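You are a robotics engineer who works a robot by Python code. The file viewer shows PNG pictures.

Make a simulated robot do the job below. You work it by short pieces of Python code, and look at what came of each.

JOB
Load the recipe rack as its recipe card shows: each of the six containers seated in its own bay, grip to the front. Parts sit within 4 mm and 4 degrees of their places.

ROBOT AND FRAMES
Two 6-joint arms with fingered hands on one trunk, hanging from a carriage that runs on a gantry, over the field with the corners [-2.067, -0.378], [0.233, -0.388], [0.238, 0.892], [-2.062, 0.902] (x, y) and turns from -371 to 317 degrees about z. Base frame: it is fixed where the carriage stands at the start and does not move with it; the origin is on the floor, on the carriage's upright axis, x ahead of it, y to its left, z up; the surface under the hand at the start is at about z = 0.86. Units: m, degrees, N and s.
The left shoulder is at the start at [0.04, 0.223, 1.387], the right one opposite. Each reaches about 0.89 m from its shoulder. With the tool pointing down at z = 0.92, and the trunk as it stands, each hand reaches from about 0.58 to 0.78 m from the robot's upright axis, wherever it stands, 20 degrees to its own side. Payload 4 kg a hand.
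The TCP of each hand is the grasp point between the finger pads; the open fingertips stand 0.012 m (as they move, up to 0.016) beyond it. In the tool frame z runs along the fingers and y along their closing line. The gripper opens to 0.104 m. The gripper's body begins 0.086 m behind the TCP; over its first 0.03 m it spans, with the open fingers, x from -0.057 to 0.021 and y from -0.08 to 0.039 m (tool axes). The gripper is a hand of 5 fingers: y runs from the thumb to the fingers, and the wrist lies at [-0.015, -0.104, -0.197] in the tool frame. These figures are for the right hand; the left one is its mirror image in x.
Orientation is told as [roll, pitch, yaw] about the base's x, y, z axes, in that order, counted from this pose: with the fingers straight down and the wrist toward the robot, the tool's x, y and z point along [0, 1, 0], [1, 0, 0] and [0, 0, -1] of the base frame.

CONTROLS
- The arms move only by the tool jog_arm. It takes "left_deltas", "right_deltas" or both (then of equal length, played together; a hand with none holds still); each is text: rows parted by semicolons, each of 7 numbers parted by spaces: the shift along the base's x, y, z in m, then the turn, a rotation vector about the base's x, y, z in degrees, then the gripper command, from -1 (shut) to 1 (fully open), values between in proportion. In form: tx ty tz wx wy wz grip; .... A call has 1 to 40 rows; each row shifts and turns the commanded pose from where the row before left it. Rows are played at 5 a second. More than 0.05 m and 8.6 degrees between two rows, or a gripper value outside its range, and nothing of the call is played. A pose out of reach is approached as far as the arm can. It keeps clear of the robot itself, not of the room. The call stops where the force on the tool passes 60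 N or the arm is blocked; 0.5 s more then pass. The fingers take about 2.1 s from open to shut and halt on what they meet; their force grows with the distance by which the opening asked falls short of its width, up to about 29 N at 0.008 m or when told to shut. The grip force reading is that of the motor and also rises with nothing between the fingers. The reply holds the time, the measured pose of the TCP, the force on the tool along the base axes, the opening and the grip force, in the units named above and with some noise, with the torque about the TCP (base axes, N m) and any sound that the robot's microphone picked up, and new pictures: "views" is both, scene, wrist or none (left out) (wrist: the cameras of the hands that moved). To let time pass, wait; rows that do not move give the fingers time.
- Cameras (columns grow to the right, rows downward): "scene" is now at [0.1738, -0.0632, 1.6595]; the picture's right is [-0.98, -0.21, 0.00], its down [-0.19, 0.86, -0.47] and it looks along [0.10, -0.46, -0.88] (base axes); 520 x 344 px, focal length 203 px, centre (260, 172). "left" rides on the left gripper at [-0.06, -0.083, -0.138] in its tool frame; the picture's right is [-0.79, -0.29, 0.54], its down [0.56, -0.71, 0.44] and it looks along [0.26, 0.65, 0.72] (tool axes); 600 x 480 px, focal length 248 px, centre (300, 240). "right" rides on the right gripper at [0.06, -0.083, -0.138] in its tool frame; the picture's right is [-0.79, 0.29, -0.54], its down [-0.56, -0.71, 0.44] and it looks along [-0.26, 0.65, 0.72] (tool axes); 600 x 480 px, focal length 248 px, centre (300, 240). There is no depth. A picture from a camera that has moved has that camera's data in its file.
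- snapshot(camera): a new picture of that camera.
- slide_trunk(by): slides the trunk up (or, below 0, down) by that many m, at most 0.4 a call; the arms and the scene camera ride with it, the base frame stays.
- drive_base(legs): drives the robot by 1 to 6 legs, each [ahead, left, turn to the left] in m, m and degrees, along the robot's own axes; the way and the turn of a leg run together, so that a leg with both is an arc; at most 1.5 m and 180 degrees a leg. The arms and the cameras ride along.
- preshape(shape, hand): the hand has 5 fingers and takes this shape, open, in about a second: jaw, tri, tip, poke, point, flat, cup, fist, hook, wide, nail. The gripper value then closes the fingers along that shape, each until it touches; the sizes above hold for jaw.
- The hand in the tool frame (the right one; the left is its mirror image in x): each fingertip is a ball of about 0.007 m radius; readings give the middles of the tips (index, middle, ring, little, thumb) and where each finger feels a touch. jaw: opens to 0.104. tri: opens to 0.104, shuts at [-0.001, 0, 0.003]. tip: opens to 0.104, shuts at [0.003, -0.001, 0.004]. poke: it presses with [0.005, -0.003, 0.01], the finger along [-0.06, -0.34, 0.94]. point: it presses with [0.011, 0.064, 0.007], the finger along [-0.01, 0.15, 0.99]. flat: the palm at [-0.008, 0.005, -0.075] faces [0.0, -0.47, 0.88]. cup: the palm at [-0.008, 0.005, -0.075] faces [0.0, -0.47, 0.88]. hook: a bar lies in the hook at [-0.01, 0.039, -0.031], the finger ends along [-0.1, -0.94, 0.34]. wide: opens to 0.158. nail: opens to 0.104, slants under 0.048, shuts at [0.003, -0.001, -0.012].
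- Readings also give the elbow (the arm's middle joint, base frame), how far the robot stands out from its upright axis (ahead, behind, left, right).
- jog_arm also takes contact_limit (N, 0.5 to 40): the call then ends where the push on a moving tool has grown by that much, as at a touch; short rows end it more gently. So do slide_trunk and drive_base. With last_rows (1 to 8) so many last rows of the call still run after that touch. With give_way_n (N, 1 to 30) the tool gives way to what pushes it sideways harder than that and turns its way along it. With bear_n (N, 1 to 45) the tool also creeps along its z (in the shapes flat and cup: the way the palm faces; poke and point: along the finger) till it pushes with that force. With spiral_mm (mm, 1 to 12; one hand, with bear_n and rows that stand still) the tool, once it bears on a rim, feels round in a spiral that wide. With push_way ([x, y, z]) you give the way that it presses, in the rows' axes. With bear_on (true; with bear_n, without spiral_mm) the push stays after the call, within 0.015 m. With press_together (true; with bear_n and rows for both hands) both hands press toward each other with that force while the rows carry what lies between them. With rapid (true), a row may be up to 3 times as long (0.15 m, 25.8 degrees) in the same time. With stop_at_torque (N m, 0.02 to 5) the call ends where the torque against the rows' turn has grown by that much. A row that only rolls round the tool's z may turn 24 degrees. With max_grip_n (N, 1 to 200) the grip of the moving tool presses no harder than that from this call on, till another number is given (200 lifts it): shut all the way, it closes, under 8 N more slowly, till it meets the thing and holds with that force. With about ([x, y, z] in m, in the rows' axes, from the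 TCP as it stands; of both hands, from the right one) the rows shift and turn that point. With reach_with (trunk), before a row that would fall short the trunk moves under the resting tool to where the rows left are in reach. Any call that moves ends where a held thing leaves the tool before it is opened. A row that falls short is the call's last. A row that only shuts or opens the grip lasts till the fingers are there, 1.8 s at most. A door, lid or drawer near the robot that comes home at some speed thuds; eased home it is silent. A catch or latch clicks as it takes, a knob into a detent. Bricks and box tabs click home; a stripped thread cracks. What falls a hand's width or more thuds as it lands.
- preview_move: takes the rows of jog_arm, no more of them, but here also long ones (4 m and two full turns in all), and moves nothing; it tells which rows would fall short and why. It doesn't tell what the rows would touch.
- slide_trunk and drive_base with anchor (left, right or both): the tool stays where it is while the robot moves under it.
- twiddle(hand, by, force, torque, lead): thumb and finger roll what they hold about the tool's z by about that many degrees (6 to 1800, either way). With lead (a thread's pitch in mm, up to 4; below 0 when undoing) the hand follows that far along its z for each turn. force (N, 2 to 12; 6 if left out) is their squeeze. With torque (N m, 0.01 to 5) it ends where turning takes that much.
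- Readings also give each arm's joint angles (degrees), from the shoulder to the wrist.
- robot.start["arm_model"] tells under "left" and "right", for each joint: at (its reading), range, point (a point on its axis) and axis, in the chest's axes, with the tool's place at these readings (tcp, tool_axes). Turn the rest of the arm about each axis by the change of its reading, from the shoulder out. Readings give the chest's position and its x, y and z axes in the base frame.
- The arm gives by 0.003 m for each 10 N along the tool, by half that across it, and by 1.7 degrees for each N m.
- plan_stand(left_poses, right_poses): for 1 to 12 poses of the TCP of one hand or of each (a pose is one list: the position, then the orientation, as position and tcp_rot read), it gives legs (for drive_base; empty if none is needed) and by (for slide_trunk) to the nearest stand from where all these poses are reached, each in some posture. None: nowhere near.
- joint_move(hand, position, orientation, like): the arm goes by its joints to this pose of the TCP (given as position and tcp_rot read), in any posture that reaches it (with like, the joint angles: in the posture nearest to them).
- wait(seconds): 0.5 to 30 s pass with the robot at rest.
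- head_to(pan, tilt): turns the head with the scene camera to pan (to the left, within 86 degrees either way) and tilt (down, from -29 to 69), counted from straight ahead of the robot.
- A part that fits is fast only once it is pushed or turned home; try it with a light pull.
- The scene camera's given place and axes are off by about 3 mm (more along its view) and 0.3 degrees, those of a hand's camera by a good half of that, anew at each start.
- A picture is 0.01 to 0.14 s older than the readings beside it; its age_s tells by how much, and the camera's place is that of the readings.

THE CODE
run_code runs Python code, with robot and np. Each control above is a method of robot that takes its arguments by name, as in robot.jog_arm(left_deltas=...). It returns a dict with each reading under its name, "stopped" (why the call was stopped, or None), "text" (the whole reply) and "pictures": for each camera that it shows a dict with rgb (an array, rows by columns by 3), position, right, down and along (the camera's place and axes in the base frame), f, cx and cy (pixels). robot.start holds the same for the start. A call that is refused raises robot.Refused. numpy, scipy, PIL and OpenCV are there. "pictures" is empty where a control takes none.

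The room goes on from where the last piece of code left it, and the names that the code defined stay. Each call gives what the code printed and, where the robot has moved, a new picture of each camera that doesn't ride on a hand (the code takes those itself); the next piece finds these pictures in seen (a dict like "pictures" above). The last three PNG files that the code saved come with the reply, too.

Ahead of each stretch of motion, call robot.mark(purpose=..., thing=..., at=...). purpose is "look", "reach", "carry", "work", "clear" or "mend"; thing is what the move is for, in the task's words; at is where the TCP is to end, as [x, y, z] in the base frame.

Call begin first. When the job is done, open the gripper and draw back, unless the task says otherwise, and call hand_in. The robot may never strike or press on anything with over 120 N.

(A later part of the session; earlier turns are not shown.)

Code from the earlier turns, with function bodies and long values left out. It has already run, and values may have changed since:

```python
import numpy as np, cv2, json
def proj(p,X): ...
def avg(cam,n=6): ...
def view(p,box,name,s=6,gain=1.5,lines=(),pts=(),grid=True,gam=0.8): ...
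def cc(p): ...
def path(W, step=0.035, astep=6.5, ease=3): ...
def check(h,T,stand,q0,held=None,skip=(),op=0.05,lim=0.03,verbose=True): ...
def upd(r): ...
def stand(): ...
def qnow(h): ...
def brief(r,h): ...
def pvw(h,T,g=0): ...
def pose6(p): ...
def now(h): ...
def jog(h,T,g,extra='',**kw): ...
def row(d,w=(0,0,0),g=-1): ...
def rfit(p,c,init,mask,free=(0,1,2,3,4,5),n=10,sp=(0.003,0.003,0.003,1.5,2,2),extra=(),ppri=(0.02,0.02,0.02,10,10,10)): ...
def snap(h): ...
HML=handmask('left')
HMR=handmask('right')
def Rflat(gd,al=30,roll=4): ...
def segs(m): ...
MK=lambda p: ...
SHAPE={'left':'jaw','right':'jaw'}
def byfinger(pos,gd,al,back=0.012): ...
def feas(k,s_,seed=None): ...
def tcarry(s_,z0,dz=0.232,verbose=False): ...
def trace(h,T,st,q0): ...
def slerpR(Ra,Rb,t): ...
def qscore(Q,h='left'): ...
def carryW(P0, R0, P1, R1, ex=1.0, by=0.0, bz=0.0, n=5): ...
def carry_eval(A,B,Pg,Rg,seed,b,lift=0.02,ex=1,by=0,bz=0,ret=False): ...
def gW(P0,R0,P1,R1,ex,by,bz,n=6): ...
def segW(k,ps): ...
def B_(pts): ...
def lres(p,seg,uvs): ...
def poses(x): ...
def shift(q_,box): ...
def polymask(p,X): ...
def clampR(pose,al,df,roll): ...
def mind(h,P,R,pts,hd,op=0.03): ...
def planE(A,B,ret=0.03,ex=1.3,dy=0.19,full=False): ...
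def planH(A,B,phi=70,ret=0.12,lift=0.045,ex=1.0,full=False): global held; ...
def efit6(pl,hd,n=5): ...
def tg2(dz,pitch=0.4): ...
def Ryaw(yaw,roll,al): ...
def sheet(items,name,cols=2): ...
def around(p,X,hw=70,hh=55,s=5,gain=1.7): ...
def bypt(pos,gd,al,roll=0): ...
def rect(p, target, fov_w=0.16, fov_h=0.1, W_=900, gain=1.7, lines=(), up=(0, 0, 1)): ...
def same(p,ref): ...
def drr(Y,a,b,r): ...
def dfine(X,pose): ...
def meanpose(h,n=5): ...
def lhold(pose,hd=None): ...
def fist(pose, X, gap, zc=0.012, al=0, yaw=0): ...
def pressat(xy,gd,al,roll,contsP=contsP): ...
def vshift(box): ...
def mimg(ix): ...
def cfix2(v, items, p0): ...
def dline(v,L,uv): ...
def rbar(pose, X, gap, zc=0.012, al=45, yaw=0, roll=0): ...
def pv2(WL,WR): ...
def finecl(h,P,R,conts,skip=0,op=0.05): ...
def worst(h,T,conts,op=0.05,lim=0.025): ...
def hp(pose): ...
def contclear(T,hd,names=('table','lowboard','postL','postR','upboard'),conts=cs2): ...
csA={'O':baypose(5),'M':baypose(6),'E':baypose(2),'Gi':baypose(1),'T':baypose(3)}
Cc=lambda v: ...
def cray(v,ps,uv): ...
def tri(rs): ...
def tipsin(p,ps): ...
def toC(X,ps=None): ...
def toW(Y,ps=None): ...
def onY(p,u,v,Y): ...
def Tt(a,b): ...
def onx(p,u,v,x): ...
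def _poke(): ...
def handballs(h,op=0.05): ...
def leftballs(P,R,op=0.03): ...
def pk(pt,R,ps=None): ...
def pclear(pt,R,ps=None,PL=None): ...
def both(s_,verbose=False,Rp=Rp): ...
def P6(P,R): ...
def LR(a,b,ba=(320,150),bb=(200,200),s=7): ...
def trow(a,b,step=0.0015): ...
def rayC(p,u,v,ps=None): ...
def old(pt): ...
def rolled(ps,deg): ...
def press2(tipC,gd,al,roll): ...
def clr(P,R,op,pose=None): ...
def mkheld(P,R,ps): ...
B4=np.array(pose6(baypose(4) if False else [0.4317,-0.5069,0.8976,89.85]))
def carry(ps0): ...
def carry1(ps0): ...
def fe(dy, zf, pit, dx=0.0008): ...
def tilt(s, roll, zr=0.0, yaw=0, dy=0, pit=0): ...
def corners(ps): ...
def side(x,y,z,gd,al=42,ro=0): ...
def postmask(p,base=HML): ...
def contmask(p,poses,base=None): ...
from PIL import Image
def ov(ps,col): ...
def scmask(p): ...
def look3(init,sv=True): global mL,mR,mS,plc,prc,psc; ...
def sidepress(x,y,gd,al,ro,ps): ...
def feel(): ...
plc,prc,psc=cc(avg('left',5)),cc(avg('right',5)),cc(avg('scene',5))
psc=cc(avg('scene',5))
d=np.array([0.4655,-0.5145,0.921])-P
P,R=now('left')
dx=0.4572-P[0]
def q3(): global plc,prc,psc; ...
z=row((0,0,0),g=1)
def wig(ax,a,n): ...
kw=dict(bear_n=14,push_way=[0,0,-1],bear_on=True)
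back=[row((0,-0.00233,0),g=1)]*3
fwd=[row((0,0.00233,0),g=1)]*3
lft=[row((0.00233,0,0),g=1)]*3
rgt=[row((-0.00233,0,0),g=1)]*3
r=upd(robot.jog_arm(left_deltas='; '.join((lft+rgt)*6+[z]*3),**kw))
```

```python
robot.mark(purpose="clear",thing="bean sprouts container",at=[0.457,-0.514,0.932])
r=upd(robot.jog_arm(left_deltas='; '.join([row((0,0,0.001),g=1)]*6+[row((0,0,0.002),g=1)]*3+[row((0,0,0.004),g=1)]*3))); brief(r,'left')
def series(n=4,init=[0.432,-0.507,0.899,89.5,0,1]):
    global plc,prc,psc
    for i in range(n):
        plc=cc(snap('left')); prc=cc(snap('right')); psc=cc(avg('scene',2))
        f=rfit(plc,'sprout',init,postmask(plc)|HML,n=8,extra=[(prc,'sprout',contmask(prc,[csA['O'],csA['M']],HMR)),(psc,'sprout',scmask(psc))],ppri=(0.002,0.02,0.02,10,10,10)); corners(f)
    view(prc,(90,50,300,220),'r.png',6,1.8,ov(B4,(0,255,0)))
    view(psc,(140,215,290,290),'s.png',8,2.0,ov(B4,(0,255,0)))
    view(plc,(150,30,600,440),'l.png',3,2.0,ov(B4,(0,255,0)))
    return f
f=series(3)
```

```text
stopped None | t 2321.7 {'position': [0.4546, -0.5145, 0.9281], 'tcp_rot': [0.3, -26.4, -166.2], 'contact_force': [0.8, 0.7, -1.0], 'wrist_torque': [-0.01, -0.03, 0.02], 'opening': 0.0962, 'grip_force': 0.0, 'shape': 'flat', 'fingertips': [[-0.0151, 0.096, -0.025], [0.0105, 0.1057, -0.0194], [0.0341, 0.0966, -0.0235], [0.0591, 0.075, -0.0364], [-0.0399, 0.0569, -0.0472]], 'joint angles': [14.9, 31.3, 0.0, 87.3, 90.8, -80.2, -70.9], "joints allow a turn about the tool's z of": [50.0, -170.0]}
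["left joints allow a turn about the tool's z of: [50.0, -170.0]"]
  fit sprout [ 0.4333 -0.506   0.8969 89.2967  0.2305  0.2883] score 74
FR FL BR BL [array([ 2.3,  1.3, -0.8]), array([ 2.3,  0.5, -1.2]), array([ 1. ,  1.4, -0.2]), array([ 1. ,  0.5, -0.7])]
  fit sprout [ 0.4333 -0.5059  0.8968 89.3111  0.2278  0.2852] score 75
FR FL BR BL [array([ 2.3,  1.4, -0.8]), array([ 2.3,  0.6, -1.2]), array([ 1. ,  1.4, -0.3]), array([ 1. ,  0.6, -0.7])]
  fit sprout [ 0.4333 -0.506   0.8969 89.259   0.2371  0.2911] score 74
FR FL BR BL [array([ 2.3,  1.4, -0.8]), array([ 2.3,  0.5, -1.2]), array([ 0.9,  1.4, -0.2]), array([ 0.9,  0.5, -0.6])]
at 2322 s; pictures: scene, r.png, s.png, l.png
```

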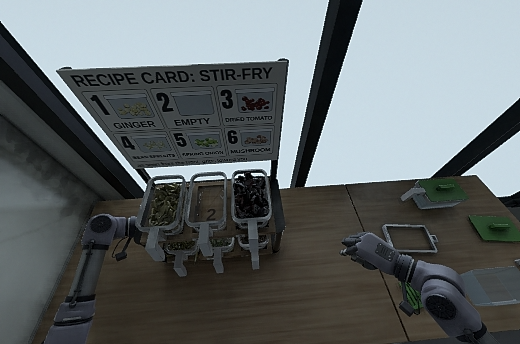

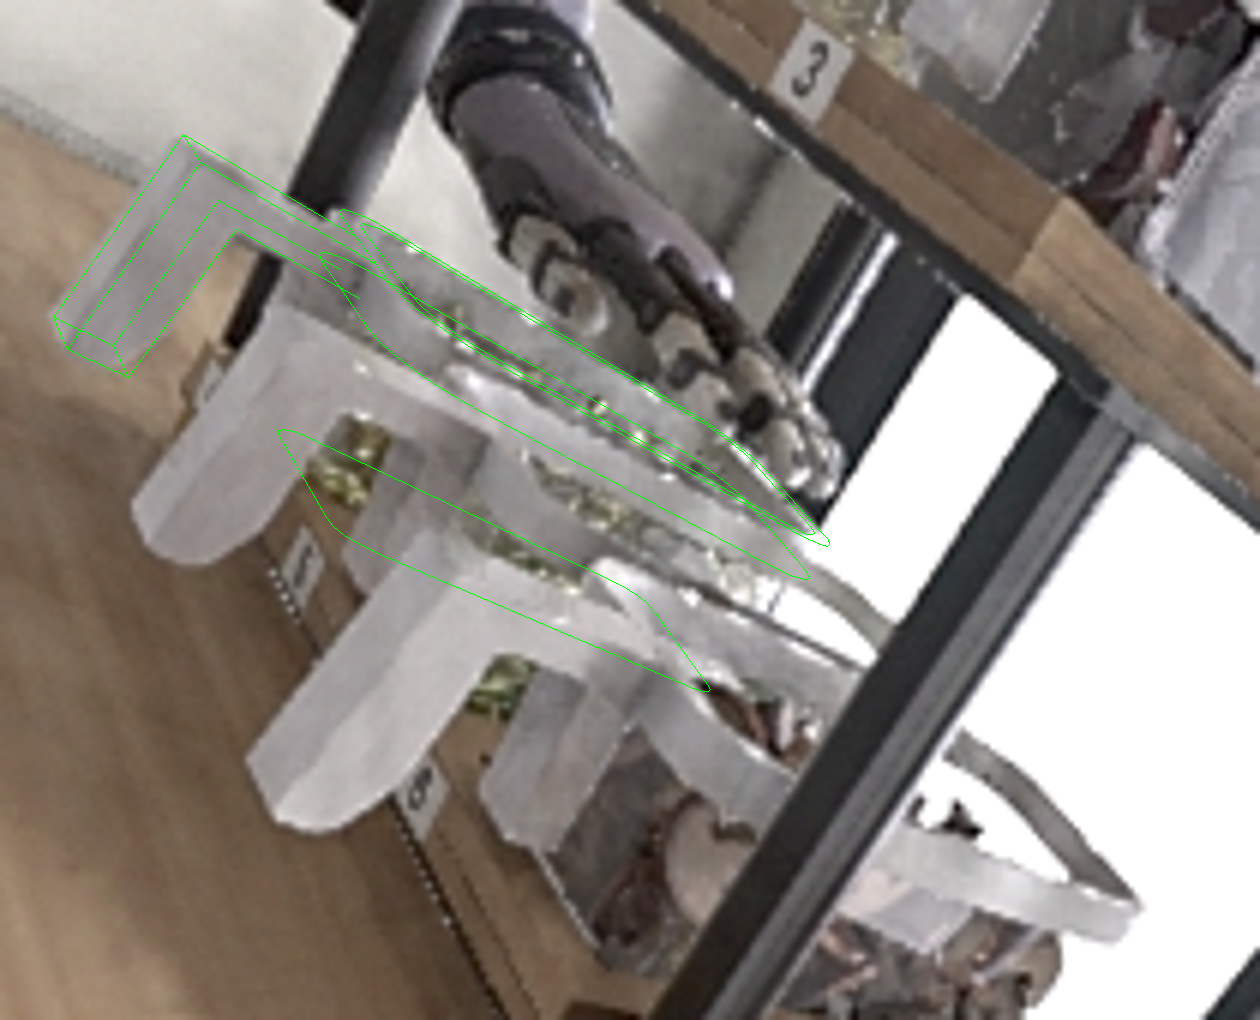

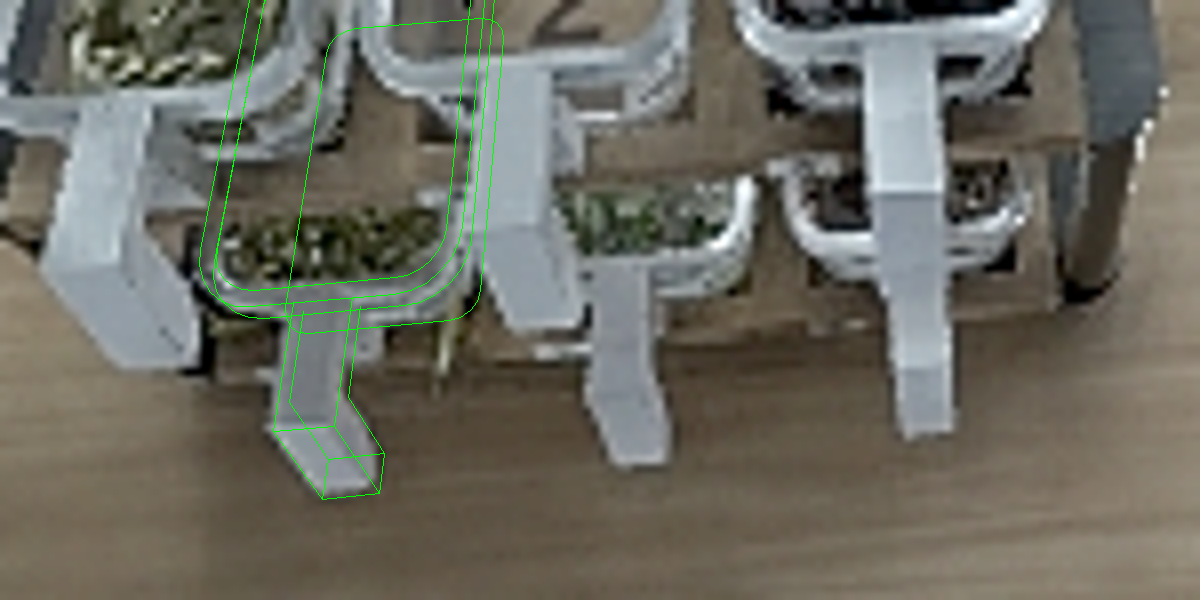

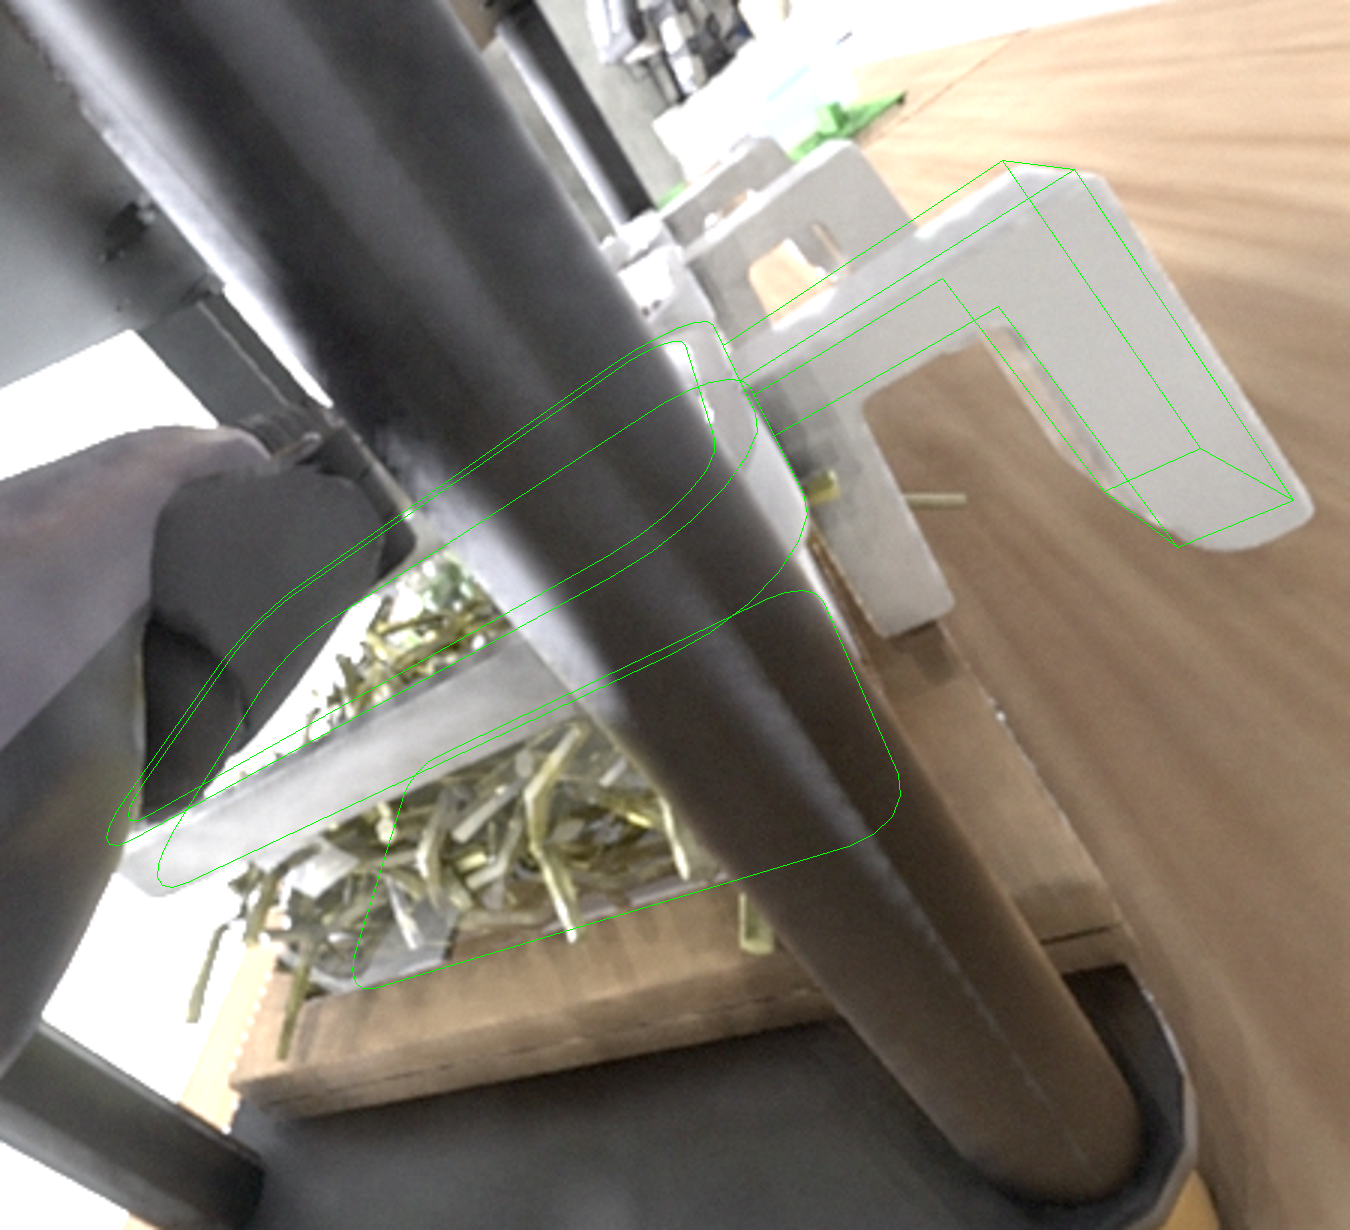

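```python
P,R=now('left')
PA=np.array([0.572,-0.499,0.945]); RA=Rflat(14,27,0)
T=path([(P,R),(np.array([0.475,-0.508,0.936]),R),(np.array([0.51,-0.503,0.941]),RA),(PA,RA)],step=0.025)
check('left',T,stand(),qnow('left')); print(worst('left',T,{'S':f,'O':csA['O']}))
robot.mark(purpose="clear",thing="bean sprouts container",at=list(map(float,PA)))
r=jog('left',T,1)
f=series(2,list(f))
Image.fromarray(plc['rgb']).resize((1200,960),Image.LANCZOS).save('lf.png')
```

```text
n 8 margin 30 err 0.0001 qmin [ 14.  31.   0.  75.  91. -85. -81.] qmax [ 16.  45.   0.  88. 106. -80. -71.] maxstep 4.0 
    {('hand', 'postL'): (0.016, 4), ('cam', 'postL'): (0.026, 0), ('hand', 'sprout'): (0.01, 0), ('hand', 'onion'): (0.015, 0), ('hand', 'postLb'): (0.016, 5)}
{'Sbody': (0.0133, 34, 0), 'Srim': (0.0129, 35, 0), 'Obody': (0.0165, 8, 0), 'Orim': (0.0149, 8, 0), 'postL': (0.0157, 35, 3)}
stopped None | t 2323.7 {'position': [0.5711, -0.4992, 0.9455], 'tcp_rot': [-0.3, -26.8, -165.9], 'contact_force': [0.1, 0.6, 0.0], 'wrist_torque': [0.02, -0.01, 0.01], 'opening': 0.0962, 'grip_force': 0.0, 'shape': 'flat', 'fingertips': [[-0.0151, 0.096, -0.025], [0.0105, 0.1057, -0.0194], [0.0347, 0.0976, -0.0239], [0.0591, 0.075, -0.0364], [-0.0399, 0.0569, -0.0472]], 'joint angles': [16.4, 45.2, 0.0, 75.2, 106.1, -85.0, -80.8], "joints allow a turn about the tool's z of": [40.0, -170.0]}
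["left joints allow a turn about the tool's z of: [40.0, -170.0]"]
  at [ 0.5716 -0.4983  0.946 ] [  -0.289   -26.8497 -165.8785] off [-0.0004  0.0007  0.001 ] [ 0.2865 -0.0832 -0.0093]
  fit sprout [ 0.433  -0.5061  0.897  90.138   0.2046  0.2258] score 89
FR FL BR BL [array([ 0.9,  0.6, -0.6]), array([ 0.9,  1. , -1. ]), array([ 1.6,  0.6, -0.1]), array([ 1.6,  1. , -0.5])]
  fit sprout [ 0.433  -0.5061  0.897  90.1553  0.2018  0.2201] score 88
FR FL BR BL [array([ 0.9,  0.6, -0.6]), array([ 0.9,  1. , -1. ]), array([ 1.7,  0.6, -0.1]), array([ 1.7,  1. , -0.5])]
at 2324 s; pictures: scene, s.png, l.png, lf.png
```

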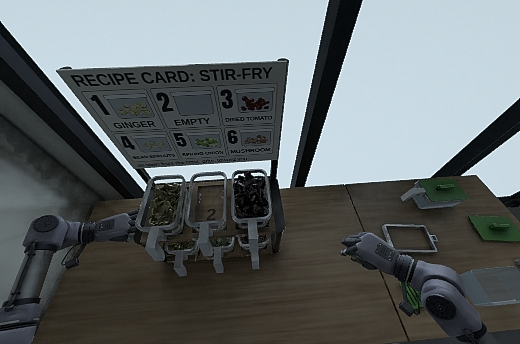

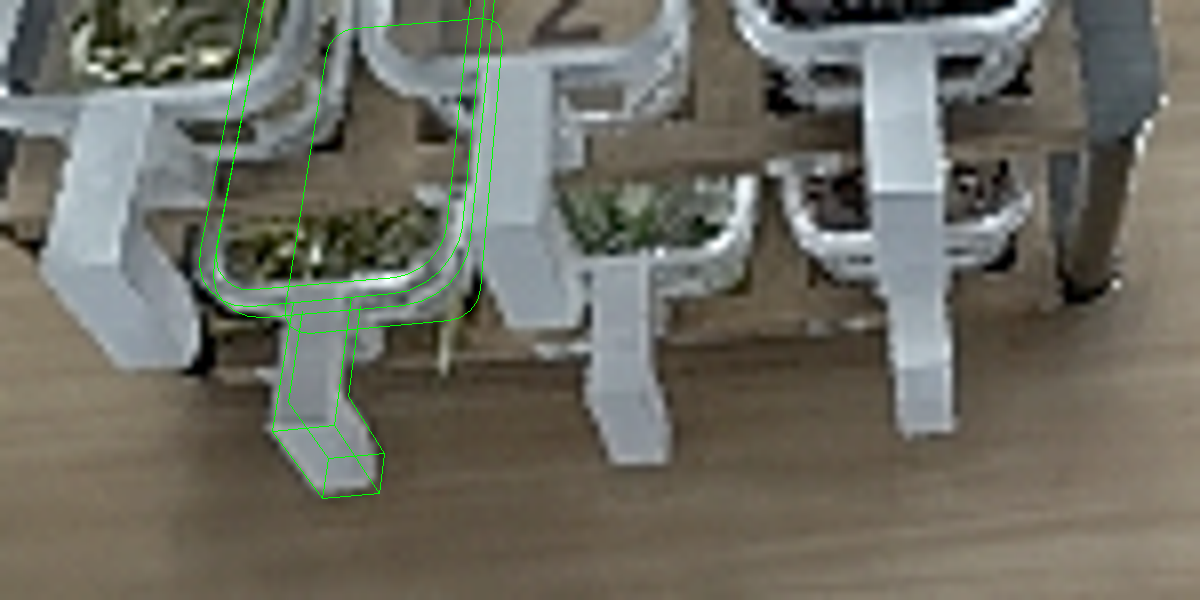

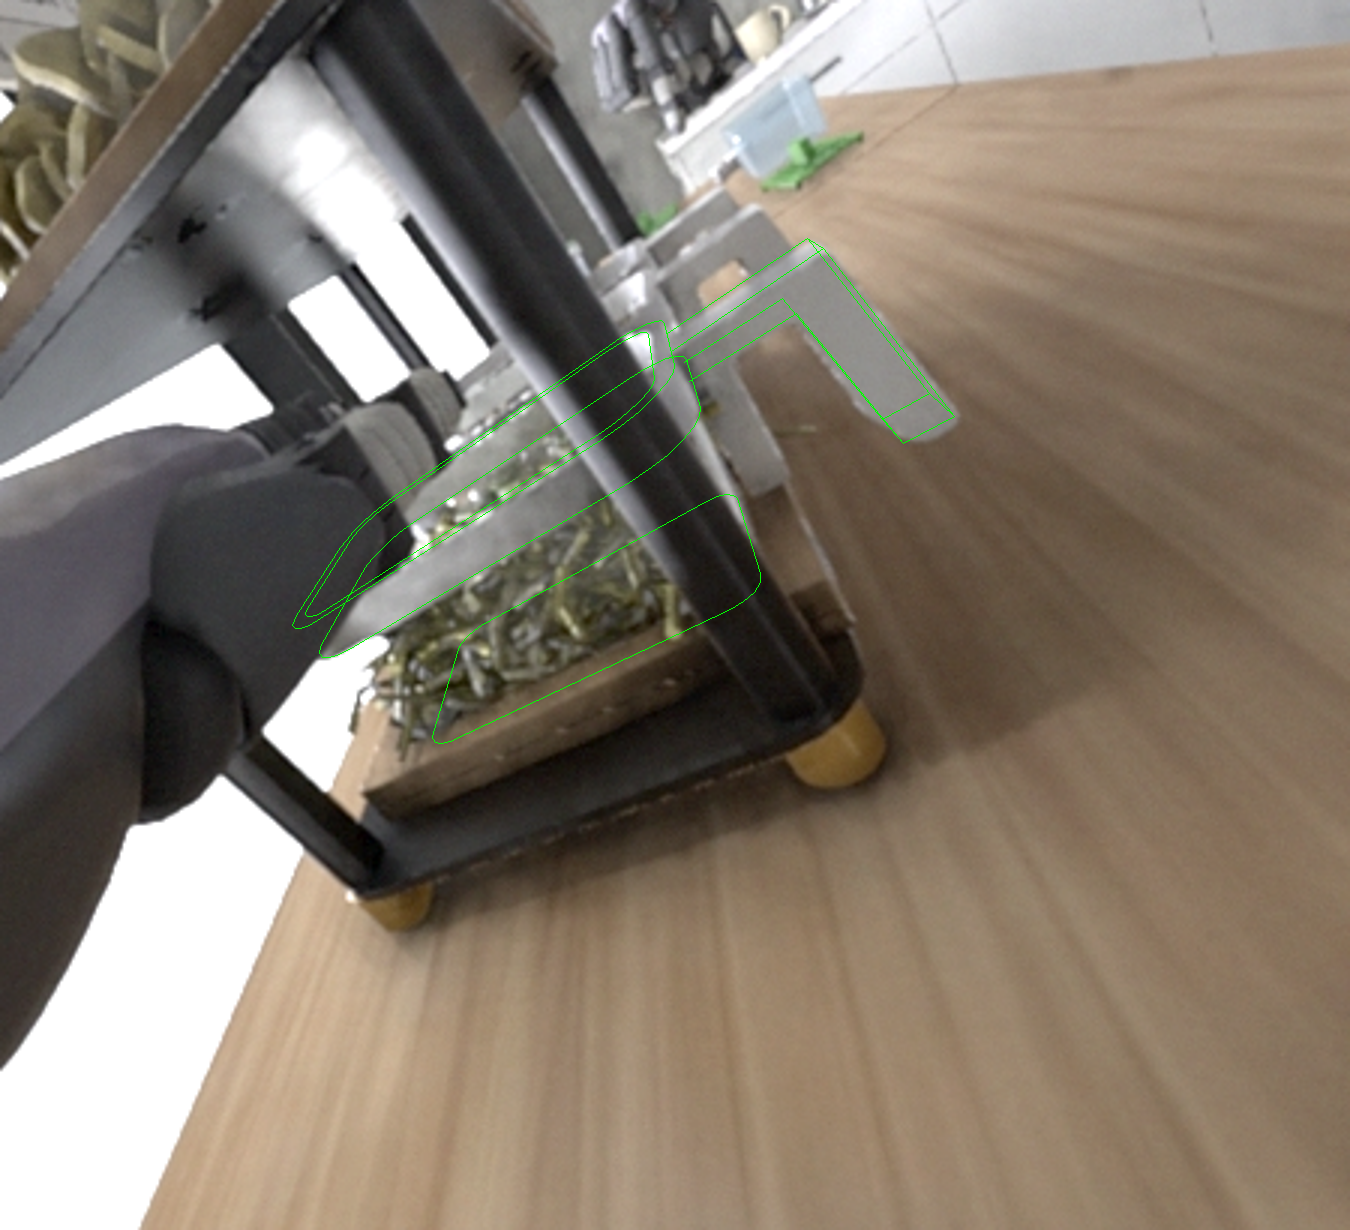

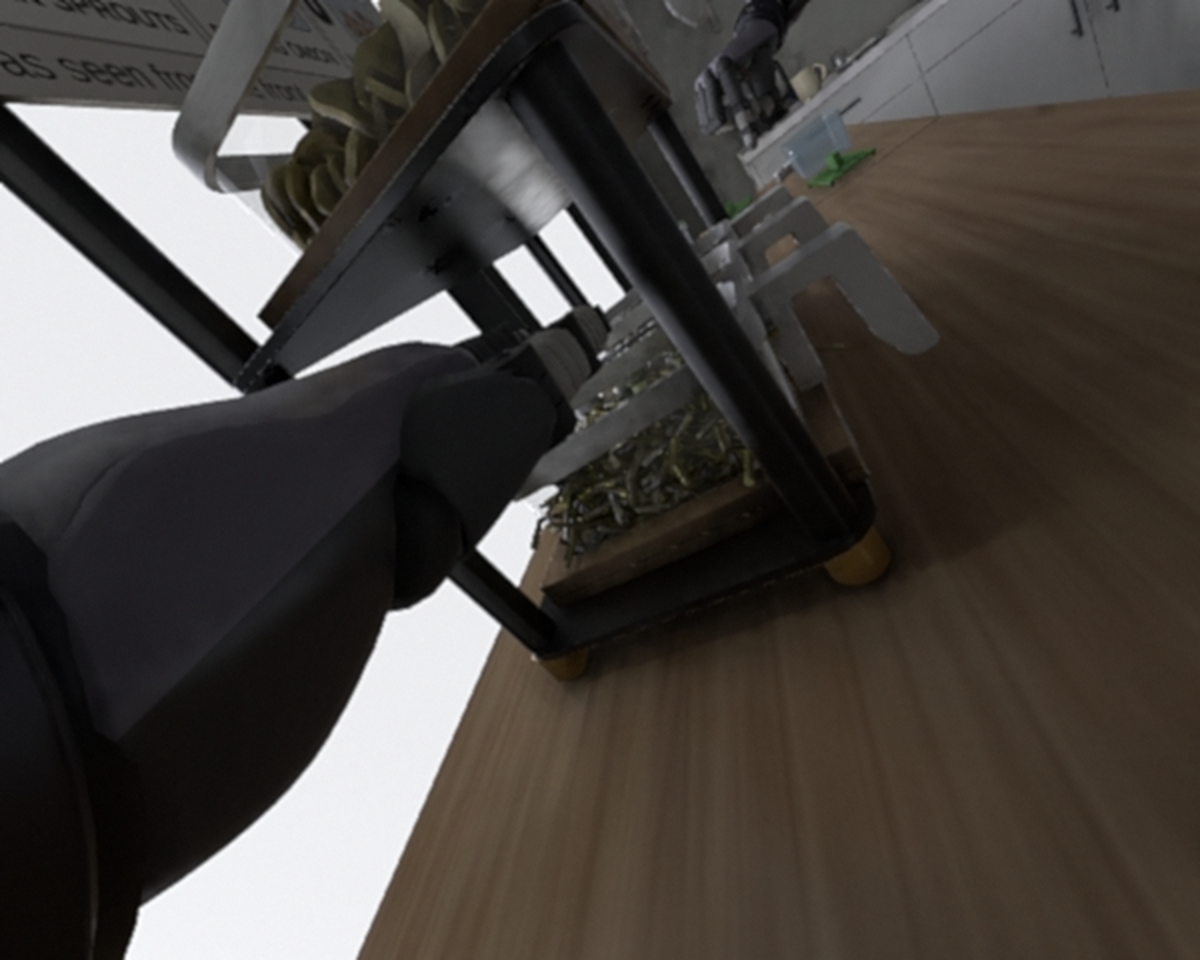

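```python
psc=cc(avg('scene',10)); prc=cc(avg('right',6)); plc=cc(avg('left',6))
none=np.zeros(psc['rgb'].shape[:2],bool)
res={}
for c,k in (('ginger','Gi'),('empty','E'),('tomato','T')):
    f_=rfit(psc,c,pose6(csA[k]),none,free=(0,1,3),n=8); res[c]=f_; print('   d',((np.array(f_[:3])-np.array(csA[k][:3]))*1000).round(1),round(f_[3]-csA[k][3],1))
mS=scmask(psc)
f_=rfit(prc,'mush',pose6(csA['M']),HMR,n=8,extra=[(psc,'mush',mS)]); res['mush']=f_; print('   d',((np.array(f_[:3])-np.array(csA['M'][:3]))*1000).round(1))
f_=rfit(prc,'onion',pose6(csA['O']),contmask(prc,[csA['M']],HMR),n=8,extra=[(psc,'onion',mS),(plc,'onion',contmask(plc,[f],postmask(plc)))]); res['onion']=f_; print('   d',((np.array(f_[:3])-np.array(csA['O'][:3]))*1000).round(1))
L=[]
for k in csA: L+=ov(pose6(csA[k]),(0,255,0))
view(psc,(125,155,300,290),'s.png',8,2.0,L)
view(psc,(125,155,300,290),'s2.png',8,2.0,[])
view(prc,(80,0,380,280),'r.png',4,1.8,L)
```

```text
fit ginger [ 0.4345 -0.5076  1.0883 90.081   0.      0.    ] score 73
   d [ 2.8 -0.7  0. ] 0.2
  fit empty [ 0.3162 -0.5084  1.0883 90.0616  0.      0.    ] score 57
   d [ 1.1 -1.8  0. ] 0.2
  fit tomato [ 0.1982 -0.508   1.0883 89.0743  0.      0.    ] score 73
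   d [-0.2 -1.7  0. ] -0.8
  fit mush [ 0.2026 -0.5077  0.8954 91.7216 -0.1454  0.2045] score 86
   d [ 4.1 -1.4 -2.2]
  fit onion [ 0.3103 -0.5055  0.8974 88.7444  0.2421  0.6026] score 65
   d [-4.8  1.1 -0.1]
at 2324 s; pictures: s.png, s2.png, r.png
```

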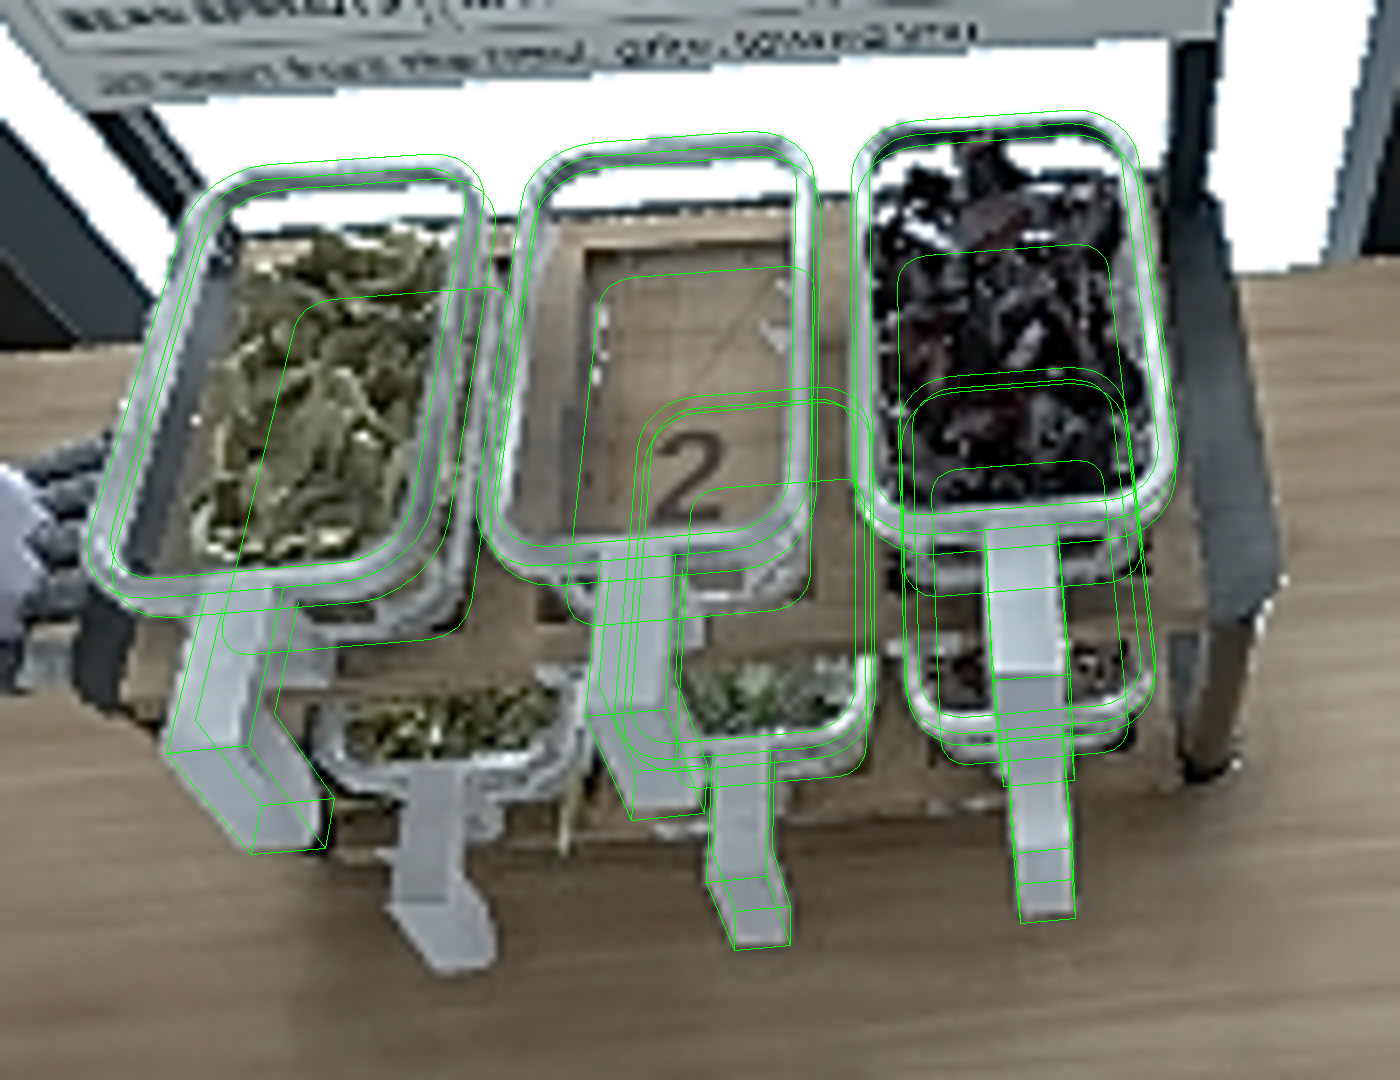

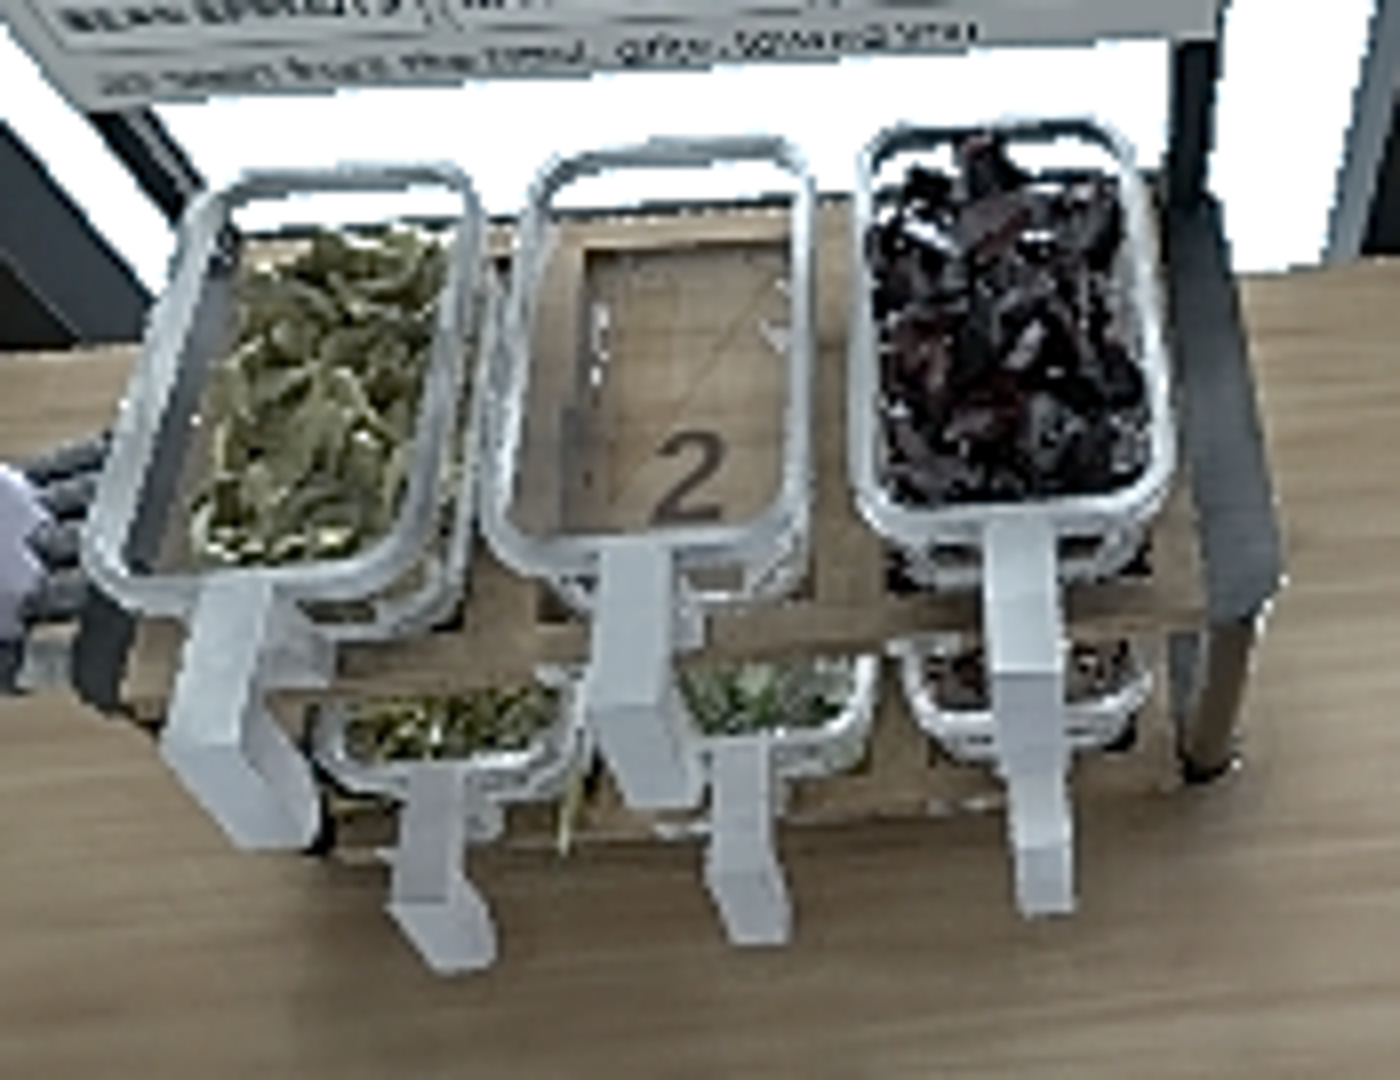

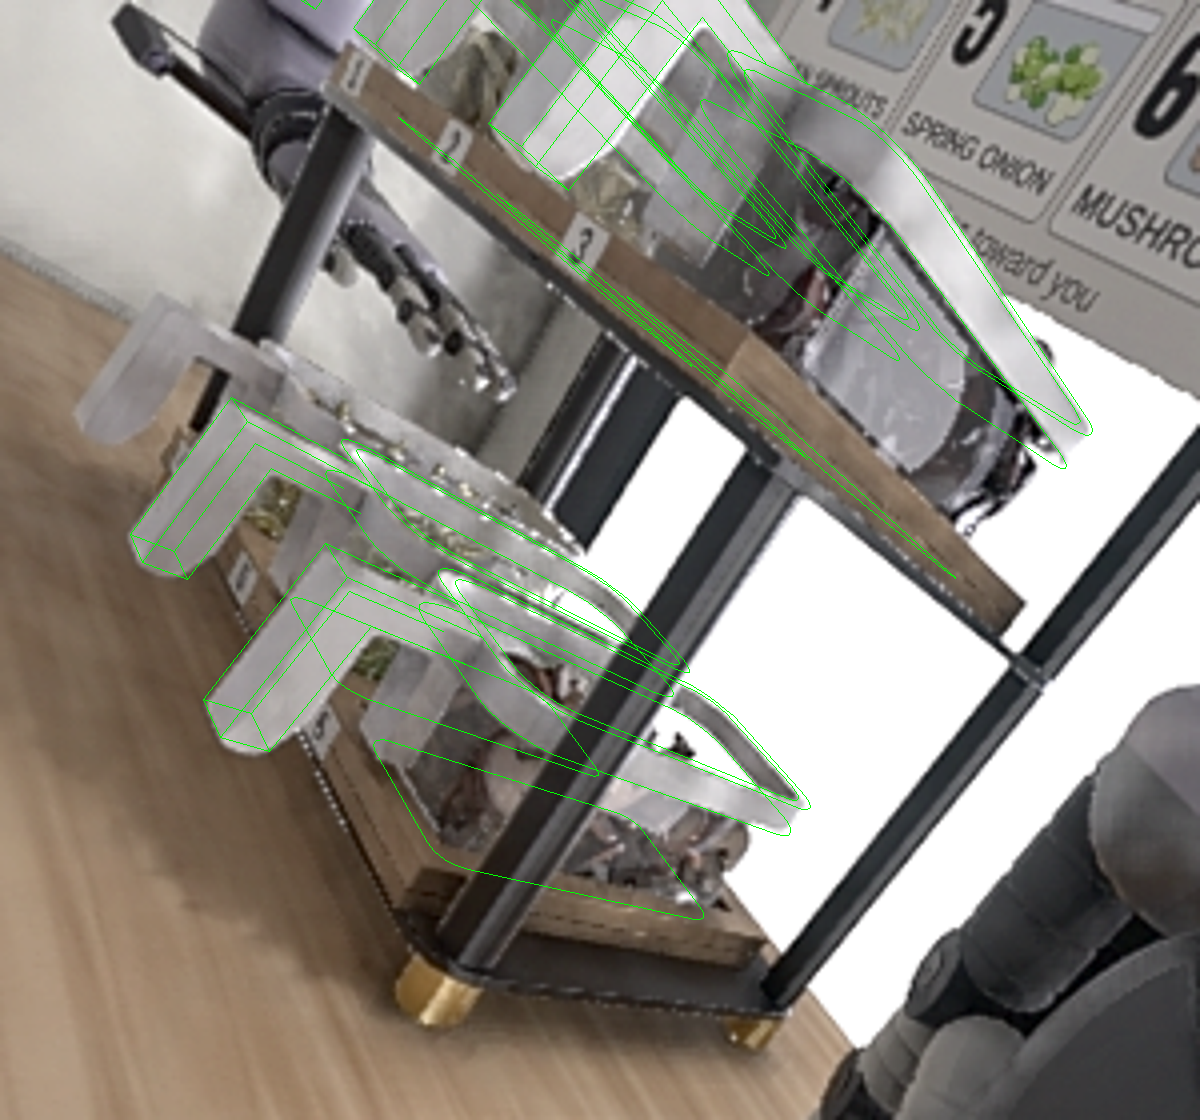

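```python
for c,k in (('onion','O'),('mush','M')):
    f_=rfit(psc,c,pose6(csA[k]),mS,free=(0,1),n=6); print(c,(np.array(f_[:2])-np.array(csA[k][:2]))*1000)
    g_=rfit(prc,c,f_,HMR if c=='mush' else contmask(prc,[csA['M']],HMR),free=(1,2,3,4,5),n=6); print('  side',((np.array(g_[:3])-np.array(csA[k][:3]))*1000).round(1))
f_=rfit(psc,'sprout',B4,mS,free=(0,1),n=6); print('sprout',(np.array(f_[:2])-np.array(B4[:2]))*1000)
P,R=now('left'); st=stand(); q0=qnow('left')
SHAPE['left']='flat'
for W_ in ([(P,R),(np.array([0.612,-0.485,0.955]),Rflat(24,24,0)),(np.array([0.635,-0.42,0.975]),Rflat(45,22,0)),(np.array([0.64,-0.34,1.0]),Rflat(62,20,0))],
           [(P,R),(np.array([0.615,-0.487,0.955]),Rflat(22,22,0)),(np.array([0.64,-0.44,0.965]),Rflat(40,18,0)),(np.array([0.65,-0.38,0.98]),Rflat(55,16,0))]):
    T=path(W_,step=0.03); check('left',T,st,q0,lim=0.06); print(worst('left',T,{'S':f,'Gi':csA['Gi']},lim=0.06)); pvw('left',T,1)
```

```text
fit onion [ 0.3152 -0.5083  0.8976 89.8515  0.      0.    ] score 29
onion [ 0.1556 -1.7215]
  fit onion [ 0.3152 -0.5047  0.8964 92.3744 -0.198   0.7786] score 43
  side [ 0.2  1.9 -1.2]
  fit mush [ 0.1988 -0.5095  0.8976 89.8515  0.      0.    ] score 36
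mush [ 0.3639 -3.2031]
  fit mush [ 0.1988 -0.505   0.8965 92.7948 -0.4646  0.3928] score 55
  side [ 0.4  1.3 -1.1]
  fit sprout [ 0.4341 -0.509   0.8976 89.85    0.      0.    ] score 37
sprout [ 2.4074 -2.0551]
n 11 margin -117 err 0.1217 qmin [ -74.   45.    0.   76.  106.  -85. -201.] qmax [ 16. 109.   0. 109. 281.  -2. -75.] maxstep 46.0 
    {('hand', 'upboard'): (0.054, 6), ('hand', 'postL'): (0.018, 0), ('hand', 'postLb'): (0.021, 0), ('hand', 'sprout'): (0.03, 0), ('wrist', 'wall'): (0.039, 4), ('fore', 'wall'): (0.025, 8), ('elbow', 'wall'): (0.02, 8), ('upper', 'wall'): (0.034, 10)}
{'Sbody': (0.0334, 8, 0), 'Srim': (0.0326, 8, 0), 'upboard': (0.0536, 42, 0), 'postL': (0.0182, 32, 0)}
  PV: left hand would fall short: row 7, 8, 9, 10, 11 (row 7: joint 4 at its end (1 is at the shoulder); short by 0.027 m and 6.0 degrees; the last pose is in reach with the trunk moved by 0.15 m; with reach_with the robot looks for a place from which the rows are i
n 10 margin -26 err 0.0910 qmin [ -36.   45.    0.   76.  106.  -85. -116.] qmax [ 16.  96.   0.  99. 190. -15. -71.] maxstep 39.0 
    {('hand', 'upboard'): (0.054, 0), ('hand', 'postL'): (0.018, 0), ('hand', 'postLb'): (0.021, 0), ('hand', 'sprout'): (0.03, 0), ('wrist', 'wall'): (0.038, 4), ('fore', 'wall'): (0.03, 10), ('upper', 'wall'): (0.037, 6), ('elbow', 'wall'): (0.025, 10)}
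{'Sbody': (0.0334, 8, 0), 'Srim': (0.0326, 8, 0), 'upboard': (0.0536, 42, 0), 'postL': (0.0182, 32, 0)}
  PV: left hand would fall short: row 7, 8, 9, 10 (row 7: joint 4 at its end (1 is at the shoulder); short by 0.013 m and 3.0 degrees; the last pose is in reach with the trunk moved by 0.1 m; with reach_with the robot looks for a place from which the rows are in rea
at 2324 s; pictures: scene
```

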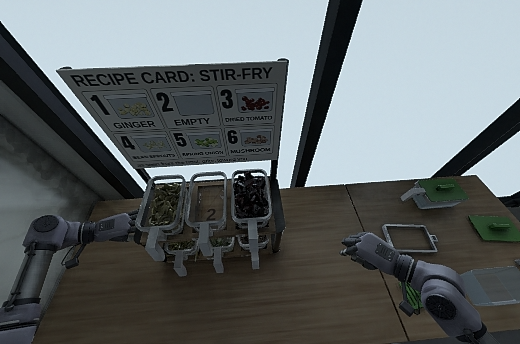

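```python
P,R=now('left'); st=stand(); q0=qnow('left')
PE=np.array([0.615,-0.483,0.958]); RE=Rflat(26,23,0)
T=path([(P,R),(PE,RE)],step=0.025); check('left',T,st,q0,lim=0.06); pvw('left',T,1)
SHAPE['left']='jaw'
print(worst('left',[(PE+[0,d,0],RE) for d in np.linspace(0,0.22,12)],{'S':f,'Gi':csA['Gi']},op=0.104,lim=0.08))
SHAPE['left']='flat'
robot.mark(purpose="clear",thing="recipe rack",at=[0.615,-0.263,0.958])
r=jog('left',T,1)
r=upd(robot.preshape(shape='jaw',hand='left')); SHAPE['left']='jaw'; brief(r,'left')
r=upd(robot.preshape(shape='jaw',hand='right')); SHAPE['right']='jaw'; brief(r,'right')
P,R=now('left'); print(worst('left',[(P+[0,d,0],R) for d in np.linspace(0,0.22,12)],{'S':f,'Gi':csA['Gi']},op=0.104,lim=0.08))
```

```text
n 5 margin 30 err 0.0000 qmin [  4.  45.   0.  76. 106. -85. -81.] qmax [ 16.  57.   0.  86. 114. -67. -74.] maxstep 6.0 
    {('hand', 'upboard'): (0.053, 2), ('hand', 'postL'): (0.018, 0), ('hand', 'postLb'): (0.021, 0), ('hand', 'sprout'): (0.03, 0), ('wrist', 'wall'): (0.041, 5), ('fore', 'wall'): (0.044, 5)}
  PV: every row is in reach
{'Sbody': (0.0732, 0, 0), 'Srim': (0.069, 0, 0), 'table': (0.0642, 24, 0), 'lowboard': (0.068, 0, 0), 'upboard': (0.077, 2, 0), 'postL': (0.0297, 0, 3)}
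stopped None | t 2325.2 {'position': [0.6146, -0.4835, 0.956], 'tcp_rot': [-0.1, -23.1, -153.7], 'contact_force': [0.7, 0.1, 0.6], 'wrist_torque': [0.0, -0.01, -0.01], 'opening': 0.0962, 'grip_force': 0.1, 'shape': 'flat', 'fingertips': [[-0.0151, 0.096, -0.025], [0.0105, 0.1057, -0.0194], [0.0347, 0.0976, -0.0239], [0.0591, 0.075, -0.0364], [-0.0399, 0.0569, -0.0472]], 'joint angles': [3.7, 57.1, 0.0, 85.1, 113.6, -67.4, -74.7], "joints allow a turn about the tool's z of": [50.0, -40.0]}
["left joints allow a turn about the tool's z of: [50.0, -40.0]"]
  at [ 0.6152 -0.4832  0.9568] [  -0.0293  -23.0868 -153.9936] off [ 0.0002 -0.0002 -0.0012] [-0.0138  0.0898 -0.0051]
stopped None | t 2326.1 {'position': [0.6148, -0.4839, 0.9561], 'tcp_rot': [-0.1, -23.1, -153.8], 'contact_force': [-0.1, 0.1, 0.1], 'wrist_torque': [-0.01, -0.04, 0.01], 'opening': 0.0982, 'grip_force': 0.0, 'shape': 'jaw', 'fingertips': [[-0.0106, 0.0616, 0.0011], [0.0098, 0.0634, 0.003], [0.0314, 0.0624, -0.0007], [0.0547, 0.0568, -0.02], [-0.01, -0.0521, 0.0038]], 'joint angles': [3.9, 56.9, 0.0, 84.9, 113.5, -67.6, -74.7]}
stopped None | t 2327.0 {'position': [-0.0683, -0.3766, 1.0005], 'tcp_rot': [0.4, -30.0, -44.8], 'contact_force': [-1.1, -0.1, -0.2], 'wrist_torque': [0.04, 0.03, 0.02], 'opening': 0.0957, 'grip_force': 0.0, 'shape': 'jaw', 'fingertips': [[0.0108, 0.057, 0.0037], [-0.0098, 0.053, 0.004], [-0.0314, 0.0535, 0.0003], [-0.0523, 0.0437, -0.0123], [0.0001, -0.0553, 0.0029]], 'joint angles': [-19.2, 54.5, 0.0, 128.7, 84.8, -34.1, -37.2]}
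{'Sbody': (0.0736, 0, 0), 'Srim': (0.0694, 0, 0), 'table': (0.063, 24, 0), 'lowboard': (0.0673, 0, 0), 'upboard': (0.0782, 2, 0), 'postL': (0.0302, 0, 3)}
at 2328 s; pictures: scene
```

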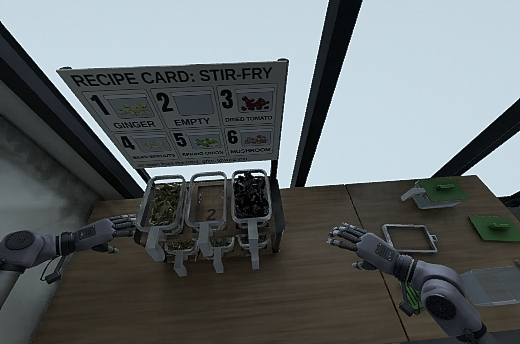

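```python
h=np.radians(stand()[2]); d=np.array([-0.004,0.22]); leg=[float(d@[np.cos(h),np.sin(h)]),float(d@[-np.sin(h),np.cos(h)]),0]
r=upd(robot.drive_base(legs=[leg])); brief(r,'left'); print(stand())
r=upd(robot.wait(seconds=4))
psc=cc(avg('scene',10)); plc=cc(avg('left',6)); prc=cc(avg('right',6))
L=ov(B4,(0,255,0))
for k in csA: L+=ov(pose6(csA[k]),(0,255,0))
c=proj(psc,np.array([[0.315,-0.47,1.0]]))[0].astype(int)
view(psc,(c[0]-90,c[1]-75,c[0]+90,c[1]+65),'s.png',7,2.0,[])
g=rfit(plc,'sprout',f,postmask(plc),n=8); corners(g)
c=proj(plc,np.array([[0.40,-0.47,0.98]]))[0].astype(int); print(c)
view(plc,(max(c[0]-150,0),max(c[1]-150,0),c[0]+150,c[1]+130),'l.png',4,1.8,[])
c=proj(prc,np.array([[0.30,-0.47,1.0]]))[0].astype(int); print(c)
view(prc,(max(c[0]-150,0),max(c[1]-130,0),c[0]+150,c[1]+150),'r.png',4,1.8,[])
```

```text
stopped None | t 2332.3 {'position': [0.6092, -0.2609, 0.9576], 'tcp_rot': [-0.1, -23.1, -154.2], 'contact_force': [-0.1, 0.5, -0.5], 'wrist_torque': [0.02, -0.01, -0.02], 'opening': 0.1026, 'grip_force': 0.2, 'shape': 'jaw', 'fingertips': [[-0.0111, 0.059, 0.0034], [0.0097, 0.059, 0.0048], [0.0309, 0.0587, 0.0015], [0.0555, 0.0548, -0.0188], [-0.0002, -0.0588, 0.0023]], 'joint angles': [3.8, 57.0, 0.0, 84.9, 113.6, -67.5, -74.7]}
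[0.2179, 0.2425, -95.48025958630471, 1.3455]
  fit sprout [  0.4329  -0.4847   0.882   89.9492  12.6337 -26.8607] score 6
FR FL BR BL [array([  5.6,  16.2, -49.7]), array([ -3.4,  24.7, -12.6]), array([  5.9,  19.7, -18.6]), array([-3.2, 28.1, 18.4])]
[241 204]
[284 167]
at 2349 s; pictures: scene, s.png, l.png, r.png
```

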